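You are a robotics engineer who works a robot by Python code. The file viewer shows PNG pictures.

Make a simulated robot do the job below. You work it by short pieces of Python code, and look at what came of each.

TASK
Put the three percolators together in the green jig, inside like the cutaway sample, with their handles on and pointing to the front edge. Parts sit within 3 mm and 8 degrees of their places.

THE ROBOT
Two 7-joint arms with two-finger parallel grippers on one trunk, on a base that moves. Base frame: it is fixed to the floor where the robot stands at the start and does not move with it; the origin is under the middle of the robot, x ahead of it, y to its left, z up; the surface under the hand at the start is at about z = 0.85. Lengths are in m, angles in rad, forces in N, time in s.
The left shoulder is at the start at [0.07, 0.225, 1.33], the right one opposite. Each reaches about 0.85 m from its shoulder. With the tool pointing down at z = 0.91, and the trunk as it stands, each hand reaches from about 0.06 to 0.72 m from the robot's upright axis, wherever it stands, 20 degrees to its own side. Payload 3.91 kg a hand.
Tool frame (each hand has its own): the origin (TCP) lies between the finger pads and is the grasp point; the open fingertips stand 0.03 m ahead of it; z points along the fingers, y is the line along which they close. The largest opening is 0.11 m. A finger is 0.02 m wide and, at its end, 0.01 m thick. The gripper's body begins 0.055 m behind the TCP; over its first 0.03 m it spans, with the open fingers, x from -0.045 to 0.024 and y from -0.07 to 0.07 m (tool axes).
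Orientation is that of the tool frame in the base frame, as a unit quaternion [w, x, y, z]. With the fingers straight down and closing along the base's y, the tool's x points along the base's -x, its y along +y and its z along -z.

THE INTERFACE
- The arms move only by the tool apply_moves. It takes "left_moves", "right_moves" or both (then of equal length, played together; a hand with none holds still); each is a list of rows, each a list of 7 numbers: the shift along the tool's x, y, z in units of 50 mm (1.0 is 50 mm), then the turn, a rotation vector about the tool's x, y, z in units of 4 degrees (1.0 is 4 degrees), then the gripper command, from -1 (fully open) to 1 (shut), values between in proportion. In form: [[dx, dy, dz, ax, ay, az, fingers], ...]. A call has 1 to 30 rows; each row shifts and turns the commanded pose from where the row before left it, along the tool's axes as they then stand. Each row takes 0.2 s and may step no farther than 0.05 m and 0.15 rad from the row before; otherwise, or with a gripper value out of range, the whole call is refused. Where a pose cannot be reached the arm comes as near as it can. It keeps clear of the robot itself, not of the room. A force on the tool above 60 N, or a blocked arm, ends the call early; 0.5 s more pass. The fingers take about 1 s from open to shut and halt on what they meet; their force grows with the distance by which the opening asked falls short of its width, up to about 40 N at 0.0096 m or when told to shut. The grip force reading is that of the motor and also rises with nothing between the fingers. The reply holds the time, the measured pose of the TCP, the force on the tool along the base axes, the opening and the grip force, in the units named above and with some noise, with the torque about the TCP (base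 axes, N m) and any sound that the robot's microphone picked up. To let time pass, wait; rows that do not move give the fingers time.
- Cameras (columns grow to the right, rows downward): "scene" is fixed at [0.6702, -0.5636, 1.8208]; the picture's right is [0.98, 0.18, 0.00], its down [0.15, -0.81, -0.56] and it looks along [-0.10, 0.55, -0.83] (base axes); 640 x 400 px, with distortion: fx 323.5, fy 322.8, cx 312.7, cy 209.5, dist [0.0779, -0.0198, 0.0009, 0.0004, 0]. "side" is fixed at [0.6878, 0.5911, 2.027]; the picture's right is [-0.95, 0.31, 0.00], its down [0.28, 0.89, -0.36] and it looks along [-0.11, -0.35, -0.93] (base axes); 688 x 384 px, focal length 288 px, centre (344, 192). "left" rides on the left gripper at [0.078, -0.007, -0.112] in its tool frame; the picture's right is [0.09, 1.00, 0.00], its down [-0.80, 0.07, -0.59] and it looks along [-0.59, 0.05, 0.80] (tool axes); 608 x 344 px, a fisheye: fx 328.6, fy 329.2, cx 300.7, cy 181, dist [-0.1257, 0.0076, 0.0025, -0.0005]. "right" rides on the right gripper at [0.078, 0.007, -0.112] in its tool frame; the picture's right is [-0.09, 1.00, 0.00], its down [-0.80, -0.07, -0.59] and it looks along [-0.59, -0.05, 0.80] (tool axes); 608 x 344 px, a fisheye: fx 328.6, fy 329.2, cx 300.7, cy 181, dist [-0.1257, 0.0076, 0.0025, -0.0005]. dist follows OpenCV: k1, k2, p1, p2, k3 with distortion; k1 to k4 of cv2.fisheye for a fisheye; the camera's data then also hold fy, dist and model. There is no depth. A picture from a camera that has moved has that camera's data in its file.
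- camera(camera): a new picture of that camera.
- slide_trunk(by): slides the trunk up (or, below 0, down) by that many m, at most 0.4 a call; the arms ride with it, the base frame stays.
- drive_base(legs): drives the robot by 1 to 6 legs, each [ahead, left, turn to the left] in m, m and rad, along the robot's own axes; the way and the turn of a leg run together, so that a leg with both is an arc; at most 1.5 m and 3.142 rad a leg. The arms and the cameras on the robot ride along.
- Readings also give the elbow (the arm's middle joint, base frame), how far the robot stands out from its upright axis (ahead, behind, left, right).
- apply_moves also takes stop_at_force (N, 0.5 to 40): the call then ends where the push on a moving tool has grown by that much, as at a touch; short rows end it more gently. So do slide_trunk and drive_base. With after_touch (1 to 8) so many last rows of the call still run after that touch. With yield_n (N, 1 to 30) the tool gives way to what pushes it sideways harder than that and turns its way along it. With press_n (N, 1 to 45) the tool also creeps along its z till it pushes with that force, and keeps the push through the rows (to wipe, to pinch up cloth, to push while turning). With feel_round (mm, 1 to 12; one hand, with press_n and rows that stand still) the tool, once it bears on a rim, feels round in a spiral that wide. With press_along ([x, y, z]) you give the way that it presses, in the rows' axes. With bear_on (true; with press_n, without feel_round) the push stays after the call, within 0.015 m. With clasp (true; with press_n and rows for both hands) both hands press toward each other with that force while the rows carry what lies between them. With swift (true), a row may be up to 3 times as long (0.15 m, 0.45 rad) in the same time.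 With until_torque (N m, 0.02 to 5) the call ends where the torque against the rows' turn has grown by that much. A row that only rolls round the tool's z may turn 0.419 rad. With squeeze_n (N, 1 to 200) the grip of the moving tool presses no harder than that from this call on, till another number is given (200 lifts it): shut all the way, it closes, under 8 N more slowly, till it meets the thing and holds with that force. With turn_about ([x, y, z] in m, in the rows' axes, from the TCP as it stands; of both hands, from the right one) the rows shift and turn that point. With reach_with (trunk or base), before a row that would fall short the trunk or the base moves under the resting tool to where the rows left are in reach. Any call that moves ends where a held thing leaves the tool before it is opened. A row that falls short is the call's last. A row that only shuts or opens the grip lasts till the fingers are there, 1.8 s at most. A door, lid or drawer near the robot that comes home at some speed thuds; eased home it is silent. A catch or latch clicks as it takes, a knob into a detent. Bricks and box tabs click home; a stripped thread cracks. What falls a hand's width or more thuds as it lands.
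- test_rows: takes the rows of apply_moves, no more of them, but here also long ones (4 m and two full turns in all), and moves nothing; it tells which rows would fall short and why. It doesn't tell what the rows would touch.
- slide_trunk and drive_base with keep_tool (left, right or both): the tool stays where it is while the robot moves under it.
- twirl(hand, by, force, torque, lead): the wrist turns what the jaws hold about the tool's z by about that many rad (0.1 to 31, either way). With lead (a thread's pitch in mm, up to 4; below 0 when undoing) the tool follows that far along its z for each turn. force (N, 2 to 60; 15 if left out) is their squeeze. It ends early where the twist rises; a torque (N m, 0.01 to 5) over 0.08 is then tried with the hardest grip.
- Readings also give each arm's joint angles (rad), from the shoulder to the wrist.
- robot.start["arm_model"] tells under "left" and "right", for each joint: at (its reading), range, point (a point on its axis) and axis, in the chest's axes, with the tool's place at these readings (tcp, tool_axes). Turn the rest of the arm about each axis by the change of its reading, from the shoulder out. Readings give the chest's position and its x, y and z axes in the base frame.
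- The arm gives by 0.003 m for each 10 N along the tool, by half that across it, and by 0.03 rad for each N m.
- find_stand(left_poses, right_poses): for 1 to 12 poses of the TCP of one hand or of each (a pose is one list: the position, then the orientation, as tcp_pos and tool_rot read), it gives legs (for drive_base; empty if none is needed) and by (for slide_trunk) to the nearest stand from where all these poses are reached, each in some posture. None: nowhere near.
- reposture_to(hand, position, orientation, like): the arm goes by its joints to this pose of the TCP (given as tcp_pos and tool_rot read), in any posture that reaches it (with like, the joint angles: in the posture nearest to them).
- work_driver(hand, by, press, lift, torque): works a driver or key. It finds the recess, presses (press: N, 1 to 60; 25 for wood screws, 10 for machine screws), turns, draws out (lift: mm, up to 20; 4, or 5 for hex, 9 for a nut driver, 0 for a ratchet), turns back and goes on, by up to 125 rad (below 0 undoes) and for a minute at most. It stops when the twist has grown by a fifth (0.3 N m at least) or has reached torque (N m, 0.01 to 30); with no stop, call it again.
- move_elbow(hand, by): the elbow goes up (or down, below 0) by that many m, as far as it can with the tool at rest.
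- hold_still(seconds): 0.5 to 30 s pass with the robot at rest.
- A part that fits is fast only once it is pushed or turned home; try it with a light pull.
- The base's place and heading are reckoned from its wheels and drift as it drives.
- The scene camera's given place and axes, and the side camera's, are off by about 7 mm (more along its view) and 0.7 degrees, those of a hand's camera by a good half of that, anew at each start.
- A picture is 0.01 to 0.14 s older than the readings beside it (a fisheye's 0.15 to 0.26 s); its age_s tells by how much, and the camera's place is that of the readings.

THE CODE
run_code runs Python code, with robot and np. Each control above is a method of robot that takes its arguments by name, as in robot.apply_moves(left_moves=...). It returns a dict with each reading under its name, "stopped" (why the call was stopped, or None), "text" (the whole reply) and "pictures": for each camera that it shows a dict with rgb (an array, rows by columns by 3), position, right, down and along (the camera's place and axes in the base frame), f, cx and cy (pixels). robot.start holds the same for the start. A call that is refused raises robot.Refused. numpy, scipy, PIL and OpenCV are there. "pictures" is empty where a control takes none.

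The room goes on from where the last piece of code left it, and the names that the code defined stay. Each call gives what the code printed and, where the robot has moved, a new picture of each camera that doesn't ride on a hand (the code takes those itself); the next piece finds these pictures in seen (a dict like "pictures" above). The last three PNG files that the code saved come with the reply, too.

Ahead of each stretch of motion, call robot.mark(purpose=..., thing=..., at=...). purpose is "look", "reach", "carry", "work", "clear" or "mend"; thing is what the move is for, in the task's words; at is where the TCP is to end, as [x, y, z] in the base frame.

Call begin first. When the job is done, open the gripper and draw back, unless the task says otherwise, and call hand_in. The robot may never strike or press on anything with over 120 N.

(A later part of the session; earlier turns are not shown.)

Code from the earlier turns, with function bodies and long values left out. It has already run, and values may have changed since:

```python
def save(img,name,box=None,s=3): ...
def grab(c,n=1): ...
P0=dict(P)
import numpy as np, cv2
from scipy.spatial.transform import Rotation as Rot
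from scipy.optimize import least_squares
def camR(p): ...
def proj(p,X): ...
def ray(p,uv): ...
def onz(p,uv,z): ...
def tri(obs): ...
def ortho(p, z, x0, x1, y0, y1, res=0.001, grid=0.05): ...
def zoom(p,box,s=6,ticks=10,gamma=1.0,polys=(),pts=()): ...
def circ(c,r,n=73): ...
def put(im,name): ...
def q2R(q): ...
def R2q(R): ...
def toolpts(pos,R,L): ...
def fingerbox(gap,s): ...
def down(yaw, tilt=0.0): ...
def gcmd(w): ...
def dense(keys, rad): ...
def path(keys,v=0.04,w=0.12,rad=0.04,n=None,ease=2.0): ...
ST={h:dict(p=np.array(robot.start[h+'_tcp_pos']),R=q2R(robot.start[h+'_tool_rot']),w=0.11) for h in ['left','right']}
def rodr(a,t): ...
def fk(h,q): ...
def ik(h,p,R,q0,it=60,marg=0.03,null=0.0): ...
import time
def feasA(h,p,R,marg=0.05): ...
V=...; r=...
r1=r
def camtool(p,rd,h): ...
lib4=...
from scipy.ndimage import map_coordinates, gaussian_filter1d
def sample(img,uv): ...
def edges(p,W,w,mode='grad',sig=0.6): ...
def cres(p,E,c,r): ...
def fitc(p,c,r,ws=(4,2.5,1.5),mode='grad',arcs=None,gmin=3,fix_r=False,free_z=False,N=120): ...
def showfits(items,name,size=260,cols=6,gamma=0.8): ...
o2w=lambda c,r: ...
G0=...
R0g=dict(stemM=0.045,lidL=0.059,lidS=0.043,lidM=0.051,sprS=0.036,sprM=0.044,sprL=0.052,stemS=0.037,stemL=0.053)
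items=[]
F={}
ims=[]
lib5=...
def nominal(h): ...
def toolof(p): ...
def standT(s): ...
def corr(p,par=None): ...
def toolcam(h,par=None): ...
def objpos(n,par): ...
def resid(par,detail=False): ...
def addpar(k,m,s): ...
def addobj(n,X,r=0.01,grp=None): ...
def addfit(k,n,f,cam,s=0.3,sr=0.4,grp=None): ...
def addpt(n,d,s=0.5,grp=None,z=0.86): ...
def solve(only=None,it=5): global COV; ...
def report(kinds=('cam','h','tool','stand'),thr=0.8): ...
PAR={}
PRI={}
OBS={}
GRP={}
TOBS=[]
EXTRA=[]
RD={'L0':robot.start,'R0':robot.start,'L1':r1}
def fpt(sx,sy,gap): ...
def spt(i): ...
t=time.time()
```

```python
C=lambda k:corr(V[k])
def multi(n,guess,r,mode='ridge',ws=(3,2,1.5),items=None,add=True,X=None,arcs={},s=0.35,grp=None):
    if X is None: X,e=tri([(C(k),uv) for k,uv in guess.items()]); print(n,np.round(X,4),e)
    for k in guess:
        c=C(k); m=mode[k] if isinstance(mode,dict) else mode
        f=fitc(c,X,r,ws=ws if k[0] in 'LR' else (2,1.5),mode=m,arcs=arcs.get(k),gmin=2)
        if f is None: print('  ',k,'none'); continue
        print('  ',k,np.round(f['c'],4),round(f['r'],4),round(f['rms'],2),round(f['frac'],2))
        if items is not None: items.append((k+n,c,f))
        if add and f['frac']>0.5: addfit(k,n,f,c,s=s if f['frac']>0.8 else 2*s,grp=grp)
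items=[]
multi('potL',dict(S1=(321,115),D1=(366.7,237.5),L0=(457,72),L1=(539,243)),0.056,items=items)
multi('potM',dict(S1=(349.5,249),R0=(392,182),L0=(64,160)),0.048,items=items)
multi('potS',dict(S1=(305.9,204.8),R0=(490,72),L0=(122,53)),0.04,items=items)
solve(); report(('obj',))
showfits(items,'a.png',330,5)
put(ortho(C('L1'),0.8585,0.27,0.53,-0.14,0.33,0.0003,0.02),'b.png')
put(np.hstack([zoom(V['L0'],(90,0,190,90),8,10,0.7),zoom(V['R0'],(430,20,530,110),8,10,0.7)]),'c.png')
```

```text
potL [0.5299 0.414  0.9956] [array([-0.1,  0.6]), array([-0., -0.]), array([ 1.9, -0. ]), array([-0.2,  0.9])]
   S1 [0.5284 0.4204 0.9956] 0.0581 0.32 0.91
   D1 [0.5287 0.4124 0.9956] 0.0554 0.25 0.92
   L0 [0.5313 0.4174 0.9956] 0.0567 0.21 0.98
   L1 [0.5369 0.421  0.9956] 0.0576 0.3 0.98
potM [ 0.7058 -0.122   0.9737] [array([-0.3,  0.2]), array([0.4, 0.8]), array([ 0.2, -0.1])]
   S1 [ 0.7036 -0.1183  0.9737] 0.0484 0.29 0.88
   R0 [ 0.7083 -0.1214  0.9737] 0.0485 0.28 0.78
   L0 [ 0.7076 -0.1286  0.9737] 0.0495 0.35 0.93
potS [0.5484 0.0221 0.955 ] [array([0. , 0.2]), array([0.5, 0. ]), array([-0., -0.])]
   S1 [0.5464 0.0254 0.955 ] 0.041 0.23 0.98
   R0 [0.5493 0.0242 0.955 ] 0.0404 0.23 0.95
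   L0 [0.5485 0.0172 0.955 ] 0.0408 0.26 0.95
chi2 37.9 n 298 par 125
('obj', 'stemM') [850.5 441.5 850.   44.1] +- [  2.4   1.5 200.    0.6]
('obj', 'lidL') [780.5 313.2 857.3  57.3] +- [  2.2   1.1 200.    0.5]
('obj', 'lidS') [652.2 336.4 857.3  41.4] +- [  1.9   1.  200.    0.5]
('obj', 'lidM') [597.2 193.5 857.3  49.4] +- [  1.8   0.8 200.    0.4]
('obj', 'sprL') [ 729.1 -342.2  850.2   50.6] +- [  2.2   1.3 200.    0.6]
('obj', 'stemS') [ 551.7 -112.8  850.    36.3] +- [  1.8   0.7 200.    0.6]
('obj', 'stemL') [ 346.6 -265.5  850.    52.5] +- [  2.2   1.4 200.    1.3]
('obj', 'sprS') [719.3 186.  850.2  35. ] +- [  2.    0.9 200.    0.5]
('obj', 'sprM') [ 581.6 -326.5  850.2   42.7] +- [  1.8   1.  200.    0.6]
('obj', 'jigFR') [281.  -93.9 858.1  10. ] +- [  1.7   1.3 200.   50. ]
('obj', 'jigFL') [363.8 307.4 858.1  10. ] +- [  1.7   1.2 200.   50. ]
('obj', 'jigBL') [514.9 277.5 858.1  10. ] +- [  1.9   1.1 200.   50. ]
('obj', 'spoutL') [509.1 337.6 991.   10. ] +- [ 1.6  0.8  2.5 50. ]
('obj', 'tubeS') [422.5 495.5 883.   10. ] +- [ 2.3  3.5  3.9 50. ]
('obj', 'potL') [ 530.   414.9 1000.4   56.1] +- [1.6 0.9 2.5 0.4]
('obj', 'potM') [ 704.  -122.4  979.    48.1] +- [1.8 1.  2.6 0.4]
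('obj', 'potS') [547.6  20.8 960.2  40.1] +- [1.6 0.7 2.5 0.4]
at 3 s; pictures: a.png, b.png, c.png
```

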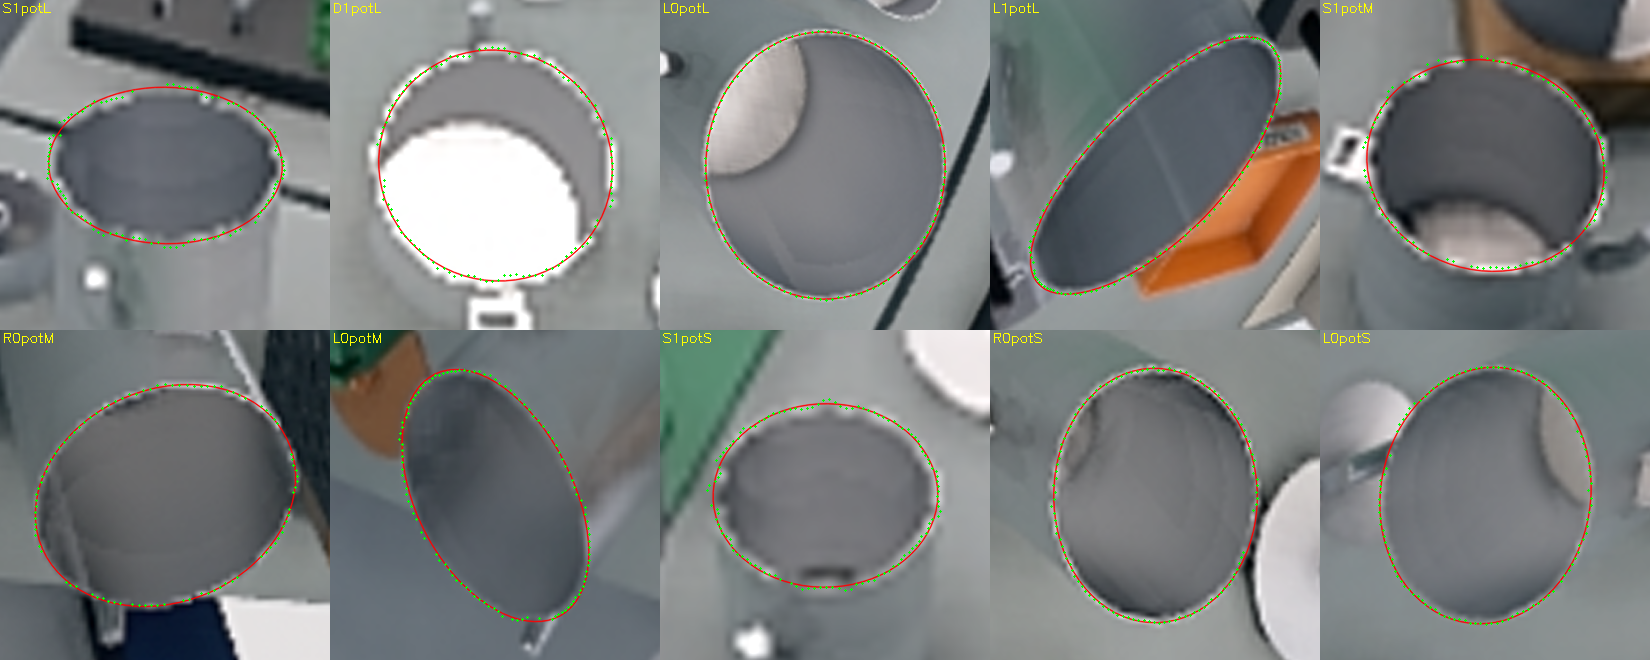

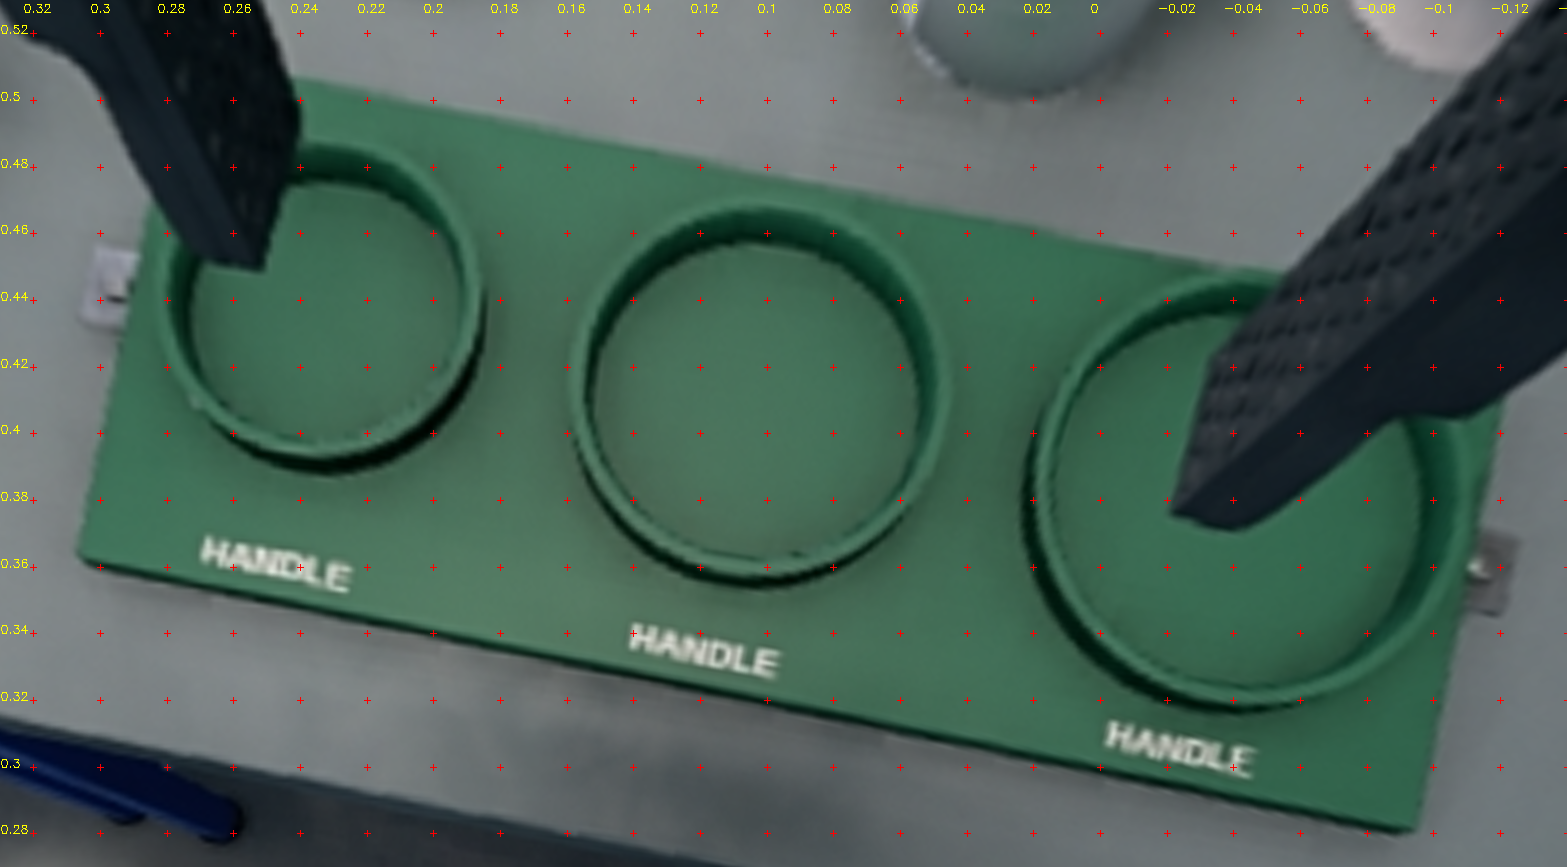

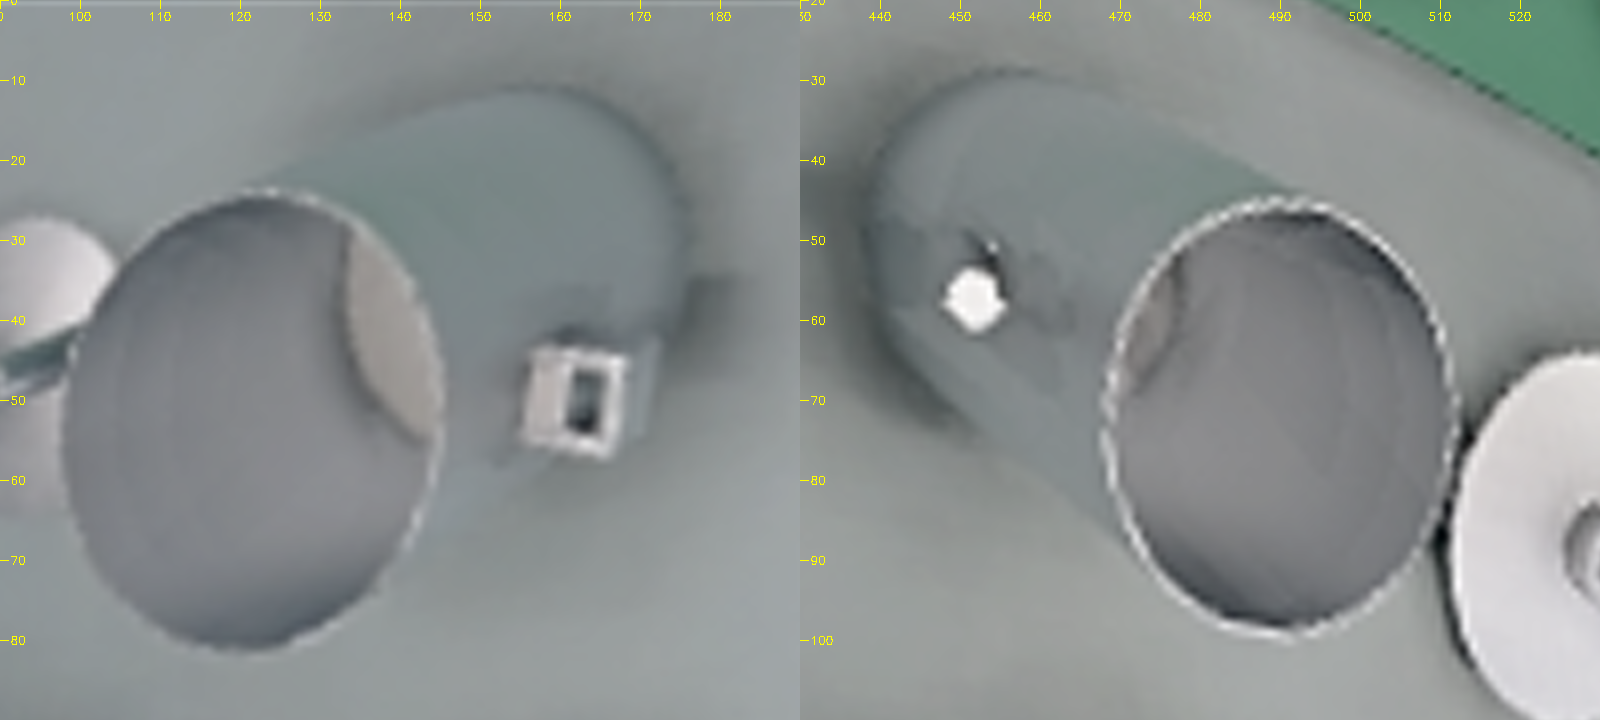

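```python
O=lambda n:objpos(n,PAR)
items=[]
zj=PAR['h','table'][0]+PAR['h','jig'][0]
for n,c,r,a_in,a_out in [('ringS',(0.4355,0.2316),0.0422,[(-60,10),(70,110)],[(170,260)]),('ringM',(0.4082,0.1029),0.05,[(-100,100)],[(140,220)]),('ringL',(0.3785,-0.0396),0.058,[(-130,-70),(10,60)],[(90,185)])]:
    c1=C('L1'); X=np.array([c[0],c[1],zj])
    Es=[]
    for it in range(3):
        Es=[]
        for rr,arcs,mode in [(r,a_in,'bright'),(r+(0.004 if it==0 else wall),a_out,'dark')]:
            E,g,ok=edges(c1,circ(X,rr,181),2 if it==0 else 1.2,mode); a=np.linspace(0,360,181)
            ok&=np.any([((a-a0)%360)<=(a1-a0) for a0,a1 in arcs],0)&(g>3); Es.append(E[ok])
        o=least_squares(lambda x:np.r_[cres(c1,Es[0],np.r_[x[:2],zj],x[2]),cres(c1,Es[1],np.r_[x[:2],zj],x[2]+x[3]),(x[3]-0.0045)*3000],[X[0],X[1],r,0.004],loss='cauchy',f_scale=0.4,x_scale=0.001)
        X=np.r_[o.x[:2],zj]; r=o.x[2]; wall=o.x[3]
    print(n,np.round(o.x,4),np.std(o.fun)); f=dict(c=X,r=r,E=np.vstack(Es)); items.append((n,c1,f)); addfit('L1',n,f,c1,s=0.3,grp='jig')
showfits(items,'a.png',500,3)
addpt('lugS',dict(L0=(163.1,50.3),D1=(331.9,166.9)),0.6)
addpt('spoutS',dict(R0=(451.9,57.5),S1=(297.5,220.9)),0.5)
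addpt('lugM',dict(R0=(398.2,133.3),S1=(329.75,246),L0=(70.5,118.5)),0.6)
addpt('spoutM',dict(R0=(378,218),S1=(372.3,258.8)),0.8)
addpt('knob1',dict(R0=(315,35.7),S1=(283,279.5)),0.5)
addpt('knob2',dict(R0=(273.5,31.5),S1=(275,296)),0.5)
addpt('knob3',dict(R0=(233.6,29.5),S1=(266.3,313.3)),0.5)
addpt('topS',dict(R0=(400.5,67.5),S1=(298.7,241.6),L0=(60.5,65.5)),0.5)
addpt('topL',dict(S1=(212.7,271.7),L1=(22.6,196.4),D1=(354,85.2)),0.6)
solve(); report(('obj','h'))
for s in 'SML':
    for n in ['lug','spout']:
        if ('obj',n+s) in PAR:
            d=O(n+s)-O('pot'+s); print(n+s,np.round(np.degrees(np.arctan2(d[1],d[0])),1),round(np.hypot(*d[:2]),4),round(d[2],4))
d=onz(C('D1'),(367.1,257.4),0.978)-O('potL'); print('lugL',np.degrees(np.arctan2(d[1],d[0])),np.hypot(*d[:2]))
put(np.hstack([zoom(V['S1'],(280,275,350,380),11,10,0.7),zoom(V['D1'],(270,75,330,140),11*105/65,10,0.6)[:1155]]),'b.png')
put(zoom(V['L0'],(0,70,110,200),9,10,0.6),'c.png')
```

```text
ringS [0.4339 0.2312 0.0415 0.0046] 0.23683802749534455
ringM [0.4088 0.1035 0.0485 0.0069] 0.6348756487625559
ringL [ 0.3793 -0.0396  0.0564  0.007 ] 0.7472912028604005
chi2 43.0 n 397 par 173
('h', 'table') [849.4] +- [2.7]
('h', 'spr') [1.] +- [0.5]
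('h', 'stem') [0.7] +- [1.1]
('h', 'lid') [8.] +- [1.]
('h', 'jig') [8.9] +- [1.5]
('obj', 'stemM') [850.4 441.6 850.1  44.1] +- [  2.3   1.5 200.    0.6]
('obj', 'lidL') [780.4 313.3 857.5  57.3] +- [  2.1   1.1 200.    0.5]
('obj', 'lidS') [652.1 336.4 857.5  41.4] +- [  1.9   1.  200.    0.5]
('obj', 'lidM') [597.2 193.5 857.5  49.4] +- [  1.8   0.7 200.    0.4]
('obj', 'sprL') [ 729.  -342.   850.4   50.6] +- [  2.1   1.2 200.    0.6]
('obj', 'stemS') [ 551.7 -112.7  850.1   36.3] +- [  1.7   0.7 200.    0.6]
('obj', 'stemL') [ 346.9 -265.3  850.1   52.5] +- [  2.1   1.4 200.    1.3]
('obj', 'sprS') [719.2 186.1 850.4  35. ] +- [  2.    0.9 200.    0.5]
('obj', 'sprM') [ 581.5 -326.4  850.4   42.7] +- [  1.8   0.9 200.    0.6]
('obj', 'jigFR') [281.  -93.8 858.3  10. ] +- [  1.7   1.2 200.   50. ]
('obj', 'jigFL') [363.6 307.3 858.3  10. ] +- [  1.7   1.2 200.   50. ]
('obj', 'jigBL') [514.8 277.5 858.3  10. ] +- [  1.9   1.1 200.   50. ]
('obj', 'spoutL') [509.1 337.6 991.   10. ] +- [ 1.6  0.8  2.5 50. ]
('obj', 'tubeS') [422.5 495.6 882.9  10. ] +- [ 2.3  3.5  3.9 50. ]
('obj', 'potL') [ 530.   414.9 1000.5   56.1] +- [1.6 0.9 2.5 0.4]
('obj', 'potM') [ 704.  -122.4  979.1   48.1] +- [1.8 0.9 2.6 0.4]
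('obj', 'potS') [547.6  20.8 960.4  40. ] +- [1.6 0.7 2.5 0.4]
('obj', 'ringS') [433.8 231.2 858.3  41.5] +- [  1.8   0.8 200.    0.5]
('obj', 'ringM') [408.6 103.5 858.3  48.5] +- [  1.8   0.7 200.    0.5]
('obj', 'ringL') [379.2 -39.5 858.3  56.4] +- [  1.8   1.1 200.    0.6]
('obj', 'lugS') [558.1  70.2 924.   10. ] +- [ 2.4  3.6  8.1 50. ]
('obj', 'spoutS') [534.4 -42.  952.6  10. ] +- [ 1.9  2.3  4.9 50. ]
('obj', 'lugM') [ 647.5 -109.7  942.9   10. ] +- [ 1.9  1.   2.8 50. ]
('obj', 'spoutM') [ 775.5 -136.4  966.3   10. ] +- [ 3.1  1.5  4.  50. ]
('obj', 'knob1') [ 523.2 -210.8  876.7   10. ] +- [ 1.9  0.9  4.6 50. ]
('obj', 'knob2') [ 511.6 -265.7  877.5   10. ] +- [ 1.8  0.9  4.3 50. ]
('obj', 'knob3') [ 500.  -319.5  879.1   10. ] +- [ 1.8  1.1  4.  50. ]
('obj', 'topS') [ 552.5 -111.9  948.5   10. ] +- [ 1.7  0.8  2.7 50. ]
('obj', 'topL') [ 348.8 -266.   989.2   10. ] +- [ 1.7  1.7  2.7 50. ]
  res ('S1', 'lugM', array([-0.3 ,  0.89]))
lugS 78.0 0.0505 -0.0364
spoutS -101.9 0.0641 -0.0078
lugM 167.3 0.0579 -0.0361
spoutM -11.1 0.0728 -0.0128
spoutL -105.1 0.0801 -0.0095
lugL 72.57375964219554 0.06884438966147567
at 3 s; pictures: a.png, b.png, c.png
```

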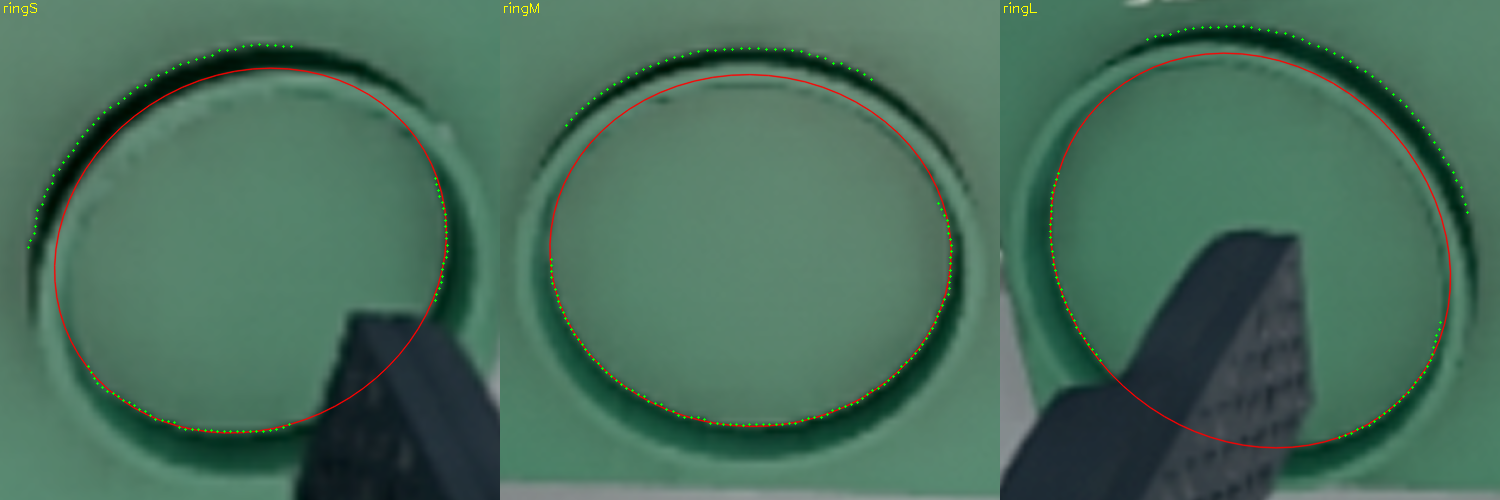

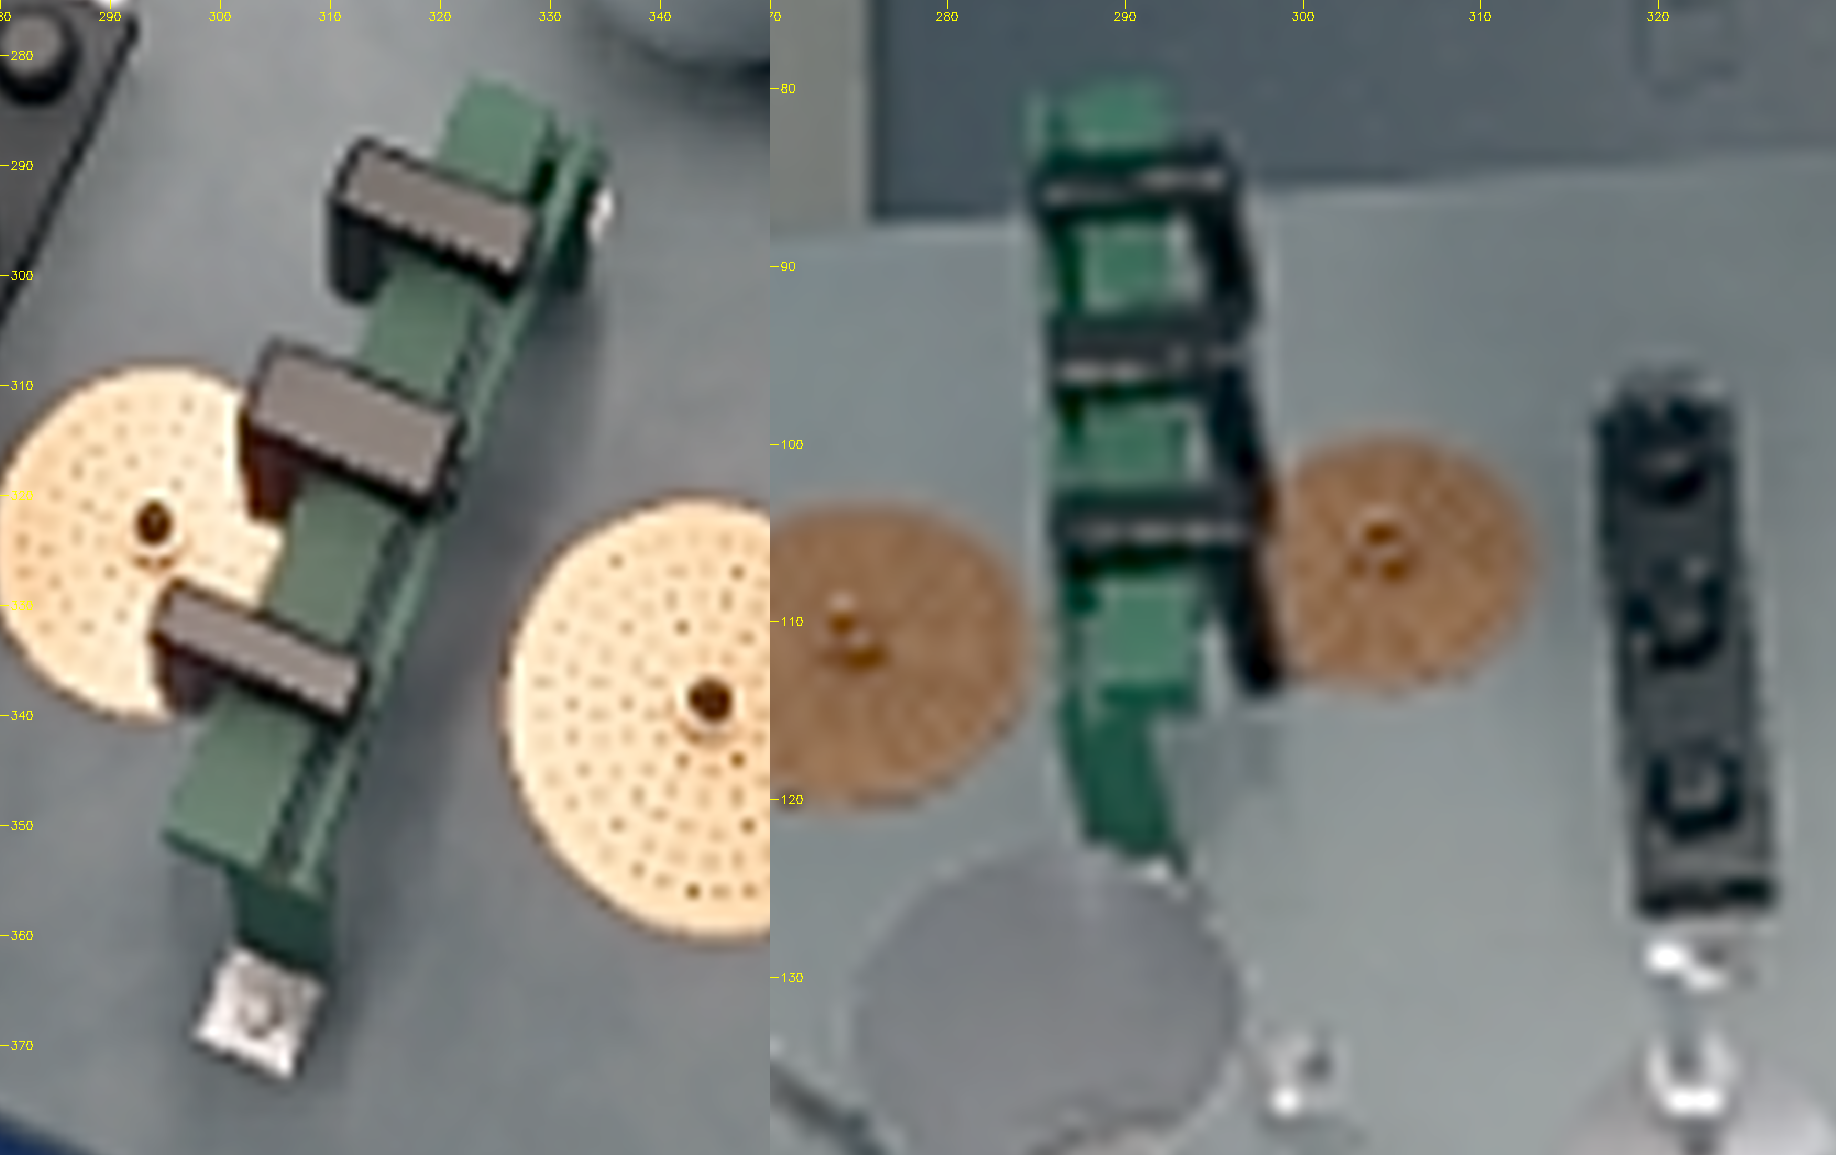

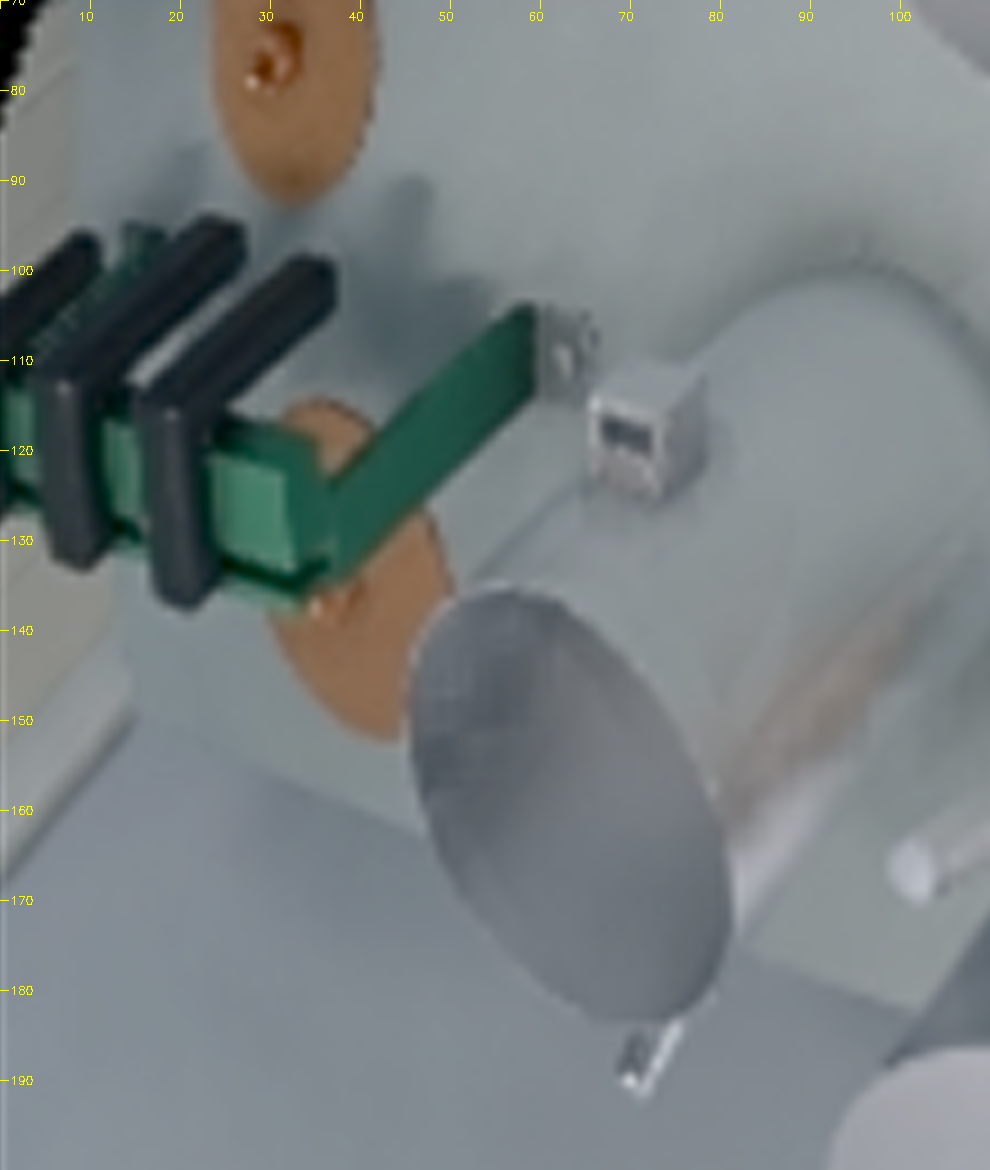

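```python
TH=np.radians(-11.66); U=np.array([np.cos(TH),np.sin(TH),0]); Vv=np.array([-np.sin(TH),np.cos(TH),0]); Z=np.array([0,0,1.])
def feas(h,p,R,marg=0.05):
    if h=='right':
        M=np.diag([1,-1,1.]); return feasA('left',M@p,M@R@M,marg)
    return feasA('left',p,R,marg)
far=[('right','sprL',(0.783,-0.188,0.853)),('left','basketM',(0.776,0.323,0.875)),('left','stemM',(0.744,0.604,0.94)),('left','lidL',(0.701,0.465,0.87)),('right','potM',(0.714,0.022,0.945)),('right','handle3',(0.68,-0.24,0.93))]
for u0,v0 in [(0.07,0.17),(0.09,0.15),(0.11,0.16)]:
  for cz in (1.33,1.25):
    out=[]
    for h,n,(u,v,z) in far:
        tip=np.array([u-u0-0.005,v-v0,z-cz]); sh=np.array([0.064,0.225 if h=='left' else -0.225]); yaw=np.degrees(np.arctan2(*(tip[:2]-sh)[::-1]))
        for tl in range(0,45,3):
            R=down(yaw,tl)
            if feas(h,tip-0.03*R[:,2],R,0.12)[1]<1e-3: break
        out.append((n,tl))
    print(u0,v0,cz,out)
# self-collision at the lugs, tried with the right hand from its present posture
s=ST['right']
for x in (0.24,0.22,0.20,0.18):
    keys=[(s['p'],s['R'],0.11),(np.array([0.45,-0.15,1.08]),down(90),0.11),(np.array([0.4,-0.13,1.05]),down(180),0.05),(np.array([x,-0.132,1.04]),down(180),0.05),(np.array([x,-0.132,1.0]),down(180),0.05),(np.array([x,0.014,1.02]),down(180),0.05),(np.array([x,0.144,1.0]),down(180),0.05),(np.array([x,0.144,0.96]),down(180),0.05)]
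    rows=[]
    for a,b in zip(keys[:-1],keys[1:]): rows+=path([a,b],n=1)
    print(x,robot.test_rows(right_moves=rows)['text'])
```

```text
0.07 0.17 1.33 [('sprL', 18), ('basketM', 15), ('stemM', 9), ('lidL', 0), ('potM', 0), ('handle3', 0)]
0.07 0.17 1.25 [('sprL', 15), ('basketM', 9), ('stemM', 9), ('lidL', 0), ('potM', 0), ('handle3', 0)]
0.09 0.15 1.33 [('sprL', 12), ('basketM', 9), ('stemM', 6), ('lidL', 0), ('potM', 0), ('handle3', 0)]
0.09 0.15 1.25 [('sprL', 9), ('basketM', 6), ('stemM', 6), ('lidL', 0), ('potM', 0), ('handle3', 0)]
0.11 0.16 1.33 [('sprL', 9), ('basketM', 6), ('stemM', 3), ('lidL', 0), ('potM', 0), ('handle3', 0)]
0.11 0.16 1.25 [('sprL', 6), ('basketM', 3), ('stemM', 3), ('lidL', 0), ('potM', 0), ('handle3', 0)]
0.24 right hand would fall short: row 3, 6, 7 (row 3: joint 4 at its end (1 is at the shoulder); short by 0.025 m and 0.0 rad; another posture of the arm reaches the last pose; with reach_with the robot looks for a place from which the rows are in reach)
0.22 right hand would fall short: row 3, 4, 6, 7 (row 3: joint 4, 5 at its end (1 is at the shoulder); short by 0.044 m and 0.0 rad; the last pose is in reach with the trunk moved by 0.05 m; with reach_with the robot looks for a place from which the rows are in reach)
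0.2 right hand would fall short: row 3, 4, 5, 6, 7 (row 3: joint 4 at its end (1 is at the shoulder); short by 0.065 m and 0.0 rad; the last pose is in reach with the trunk moved by 0.05 m; with reach_with the robot looks for a place from which the rows are in reach)
0.18 right hand would fall short: row 3, 4, 5, 6, 7 (row 3: joint 4, 5 at its end (1 is at the shoulder); short by 0.085 m and 0.0 rad; the last pose is in reach with the trunk moved by 0.05 m; with reach_with the robot looks for a place from which the rows are in reach)
at 3 s; pictures: scene, side
```

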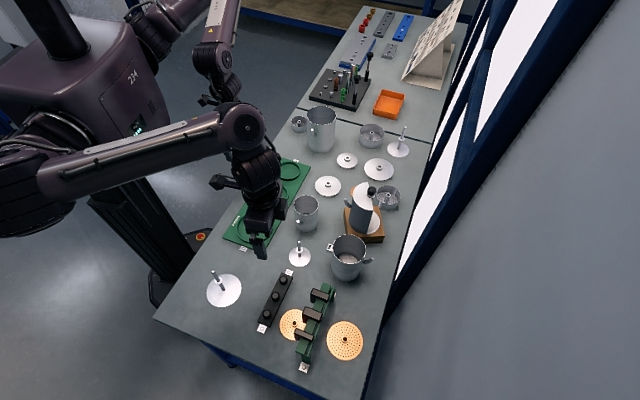

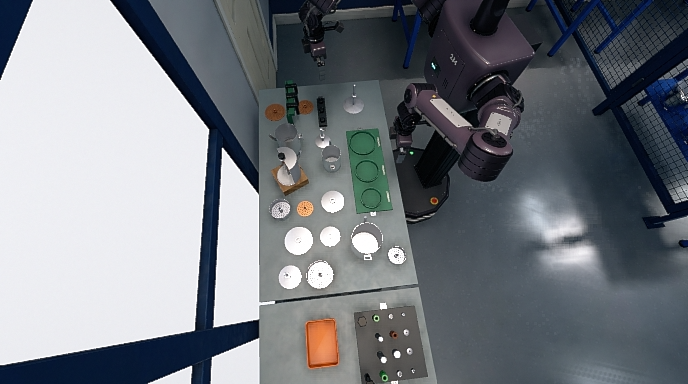

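```python
lib6 = r'''
STAND=0; WID={'left':0.11,'right':0.11}; LAST={}
def totrue(p,R,st=None):
    st=STAND if st is None else st
    if ('stand',st) in PAR:
        Rs,ts=standT(PAR['stand',st]); return Rs@p+ts,Rs@R
    return p,R
def toodo(p):
    if ('stand',STAND) in PAR:
        Rs,ts=standT(PAR['stand',STAND]); return Rs.T@(np.asarray(p)-ts)
    return np.asarray(p)
def pose(h): return totrue(*toolof(grab(h)))
def yawof(R): return np.degrees(np.arctan2(-R[0,1],R[1,1]))
def brief(r,hs=('left','right')):
    print('t',r['clock'],'stopped',r['stopped'])
    for h in hs:
        p,R=pose(h); print(' ',h,'cam-tcp',np.round(p,4),'yaw %.1f'%yawof(R),'z-axis',np.round(R[:,2],3),'read-cam',np.round((np.array(r[h+'_tcp_pos'])-toodo(p))*1000,1),'F',r[h+'_ft_force'],'M',r[h+'_moment'],'gap',r[h+'_finger_gap'],r[h+'_grasp_force'],'q',r[h+'_joint angles'])
    known=('clock','left_','right_','trunk travel','robot x','stands out','chest','left joints','right joints')
    for l in r['text'].split('\n'):
        if not l.startswith(known): print('  >',l)
def mkrows(left=None,right=None,v=0.042,w=0.135,rad=0.04,ease=2.0,tail=(),stretch=True):
    K={}
    for h,ks in (('left',left),('right',right)):
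        if ks is None: continue
        p,R=pose(h); keys=[(p,R,WID[h])]
        for k in ks:
            k=list(k)+[None]*(3-len(k)); keys.append(tuple(keys[-1][i] if k[i] is None else k[i] for i in range(3)))
        K[h]=keys
    rd=lambda h:rad[h] if isinstance(rad,dict) else rad
    rows={h:path(K[h],v,w,rd(h),ease=ease) for h in K}; n=max(len(x) for x in rows.values())
    for h in K:
        if len(rows[h])<n: rows[h]=path(K[h],v,w,rd(h),n=n,ease=ease) if stretch else rows[h]+[[0]*6+[rows[h][-1][6]]]*(n-len(rows[h]))
    return rows,K
def test(rows):
    n=max(len(x) for x in rows.values())
    if n>30:
        def merge(a,b):
            Ra=Rot.from_rotvec(np.array(a[3:6])*np.radians(4)); Rb=Rot.from_rotvec(np.array(b[3:6])*np.radians(4))
            return [float(x) for x in list(np.array(a[:3])+Ra.apply(b[:3]))+list((Ra*Rb).as_rotvec()/np.radians(4))]+[b[6]]
        rows={h:[merge(*x[i:i+2]) if i+1<len(x) else x[i] for i in range(0,len(x),2)] for h,x in rows.items()}
    return robot.test_rows(**{h+'_moves':x for h,x in rows.items()})['text']
def run(rows,quiet=False,**kw):
    global r
    n=max(len(x) for x in rows.values())
    for i in range(0,n,30):
        r=robot.apply_moves(**{h+'_moves':x[i:i+30] for h,x in rows.items()},**kw)
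        if r['stopped']: break
    for h,x in rows.items(): WID[h]=0.11*(1-x[-1][6])/2
    LAST.update(r)
    if not quiet: brief(r,list(rows))
    return r
def go(left=None,right=None,mark=None,dry=False,kw={},**a):
    rows,K=mkrows(left,right,**a); t=test(rows); print('rows',len(list(rows.values())[0]),t)
    if dry: return rows
    if 'short' in t: raise Exception('not reachable')
    if mark:
        h=mark[2] if len(mark)>2 else list(K)[0]
        robot.mark(purpose=mark[0],thing=mark[1],at=[float(x) for x in toodo(K[h][-1][0])])
    return run(rows,**kw)
def grip(n=1,kw={},**ws):
    return run({h:[[0]*6+[gcmd(w)]]*n for h,w in ws.items()},**kw)
def snap(h,n=4,name=None):
    p=grab(h,n); k=name or {'left':'L','right':'R','scene':'S','side':'D'}[h]+str(len(V)); p['id']=k; p['stand']=STAND; V[k]=p; RD[k]=dict(LAST)
    if h in('left','right'): addpar(('view',k),[0]*6,[.0004]*3+[.0007]*3)
    return k
def dirv(a): a=np.radians(a); return np.array([np.cos(a),np.sin(a),0])
def full(k,name,g=0.7,polys=(),pts=()): put(zoom(C(k),(0,0,608,344),2.6,20,g,polys,pts),name)
'''
open('lib6.py','w').write(lib6); exec(lib6)
pin=O('potL')+0.0556*dirv(-45); print(pin)
# check the later placing pose too
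go(left=[(pin+0.07*Z,down(-135),0.035),(pin,),(pin+0.05*Z,),(O('ringL')+0.0556*dirv(49)+0.19*Z,down(-41)),(O('ringL')+0.0556*dirv(49)+0.145*Z,)],dry=True)
go(left=[(pin+0.07*Z,down(-135),0.035)],mark=('reach','large pot'))
k=snap('left'); print(k); full(k,'a.png',polys=[circ(O(n),PAR['obj',n][3]) for n in ['potL','ringS','ringM','ringL','lidM','potS']])
```

```text
[0.56928674 0.37560572 1.00048112]
rows 33 every row is in reach
rows 18 every row is in reach
t 7.7 stopped None
  left cam-tcp [0.5709 0.3757 1.0708] yaw -134.8 z-axis [-0.001 -0.003 -1.   ] read-cam [ 1.1 -0.2  0.7] F [-1.1, 0.2, -0.4] M [-0.03, -0.03, -0.02] gap 0.0358 0.1 q [2.0, 0.737, -2.337, 1.251, -1.215, 0.442, -0.309]
L8
at 8 s; pictures: scene, side, a.png
```

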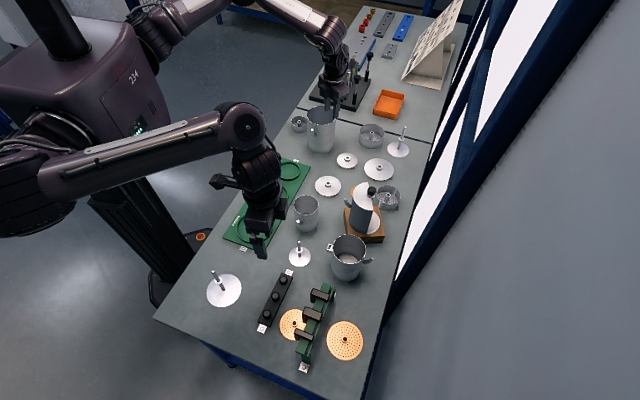

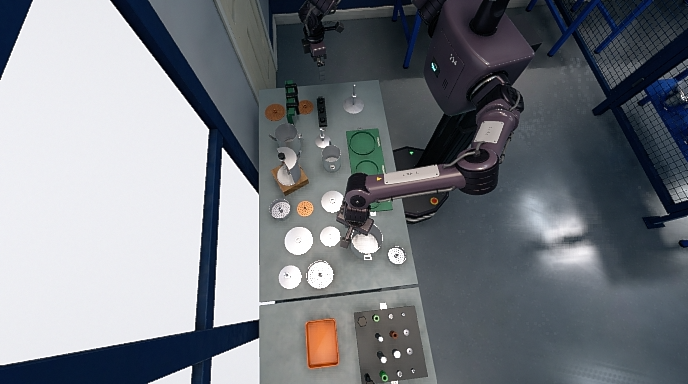

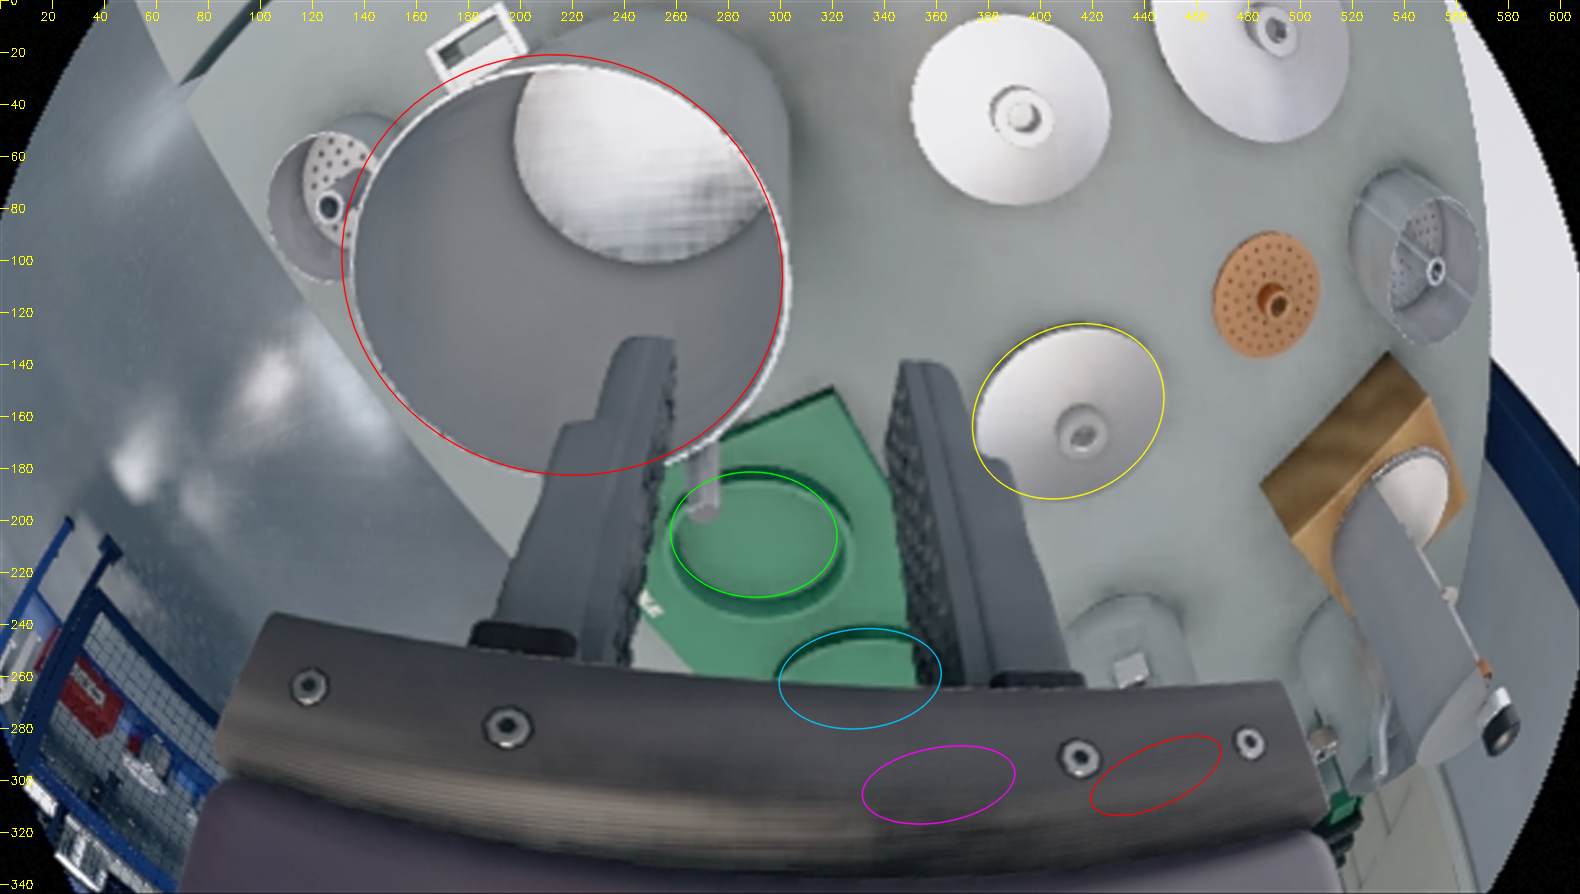

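```python
MODE=lambda n:{'pot':'ridge','spr':'orange','lid':'bright','ste':'bright','bas':'ridge'}.get(n[:3],'bright')
def refit(k,names,ws=(6,3,1.5),items=None,add=True,minfrac=0.45,arcs={},s=0.25):
    c=C(k); out={}
    for n in names:
        f=fitc(c,O(n),PAR['obj',n][3],ws=ws,mode=MODE(n),arcs=arcs.get(n),gmin=2)
        if f is None: print('  ',n,'none'); continue
        print('  ',k,n,np.round(f['c'],4),'d',np.round((f['c']-O(n))[:2]*1000,1),round(f['r'],4),round(f['rms'],2),round(f['frac'],2)); out[n]=f
        if items is not None: items.append((k+n,c,f))
        if add and f['frac']>minfrac: addfit(k,n,f,c,s=s if f['frac']>0.8 else 2*s)
    return out
items=[]
refit('L8',['potL','lidS','lidM','lidL','sprS'],items=items)
showfits(items,'a.png',320,5)
put(zoom(V['L8'],(480,130,608,310),7,10,0.8),'b.png')
put(np.hstack([zoom(V['L8'],(225,120,285,200),8,10,0.7),zoom(V['L8'],(310,120,370,200),8,10,0.7),zoom(V['L8'],(155,0,215,80),8,10,0.9)]),'c.png')
```

```text
L8 potL [0.5298 0.4118 1.0005] d [-0.2 -3.1] 0.0554 0.2 0.86
   L8 lidS [0.6523 0.3336 0.8575] d [ 0.2 -2.9] 0.0414 0.17 1.0
   L8 lidM [0.5976 0.1902 0.8575] d [ 0.4 -3.3] 0.0494 0.18 0.52
   L8 lidL [0.7816 0.3107 0.8575] d [ 1.2 -2.5] 0.0577 0.12 0.56
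   L8 sprS [0.7205 0.1829 0.8504] d [ 1.3 -3.2] 0.035 0.15 1.0
at 8 s; pictures: a.png, b.png, c.png
```

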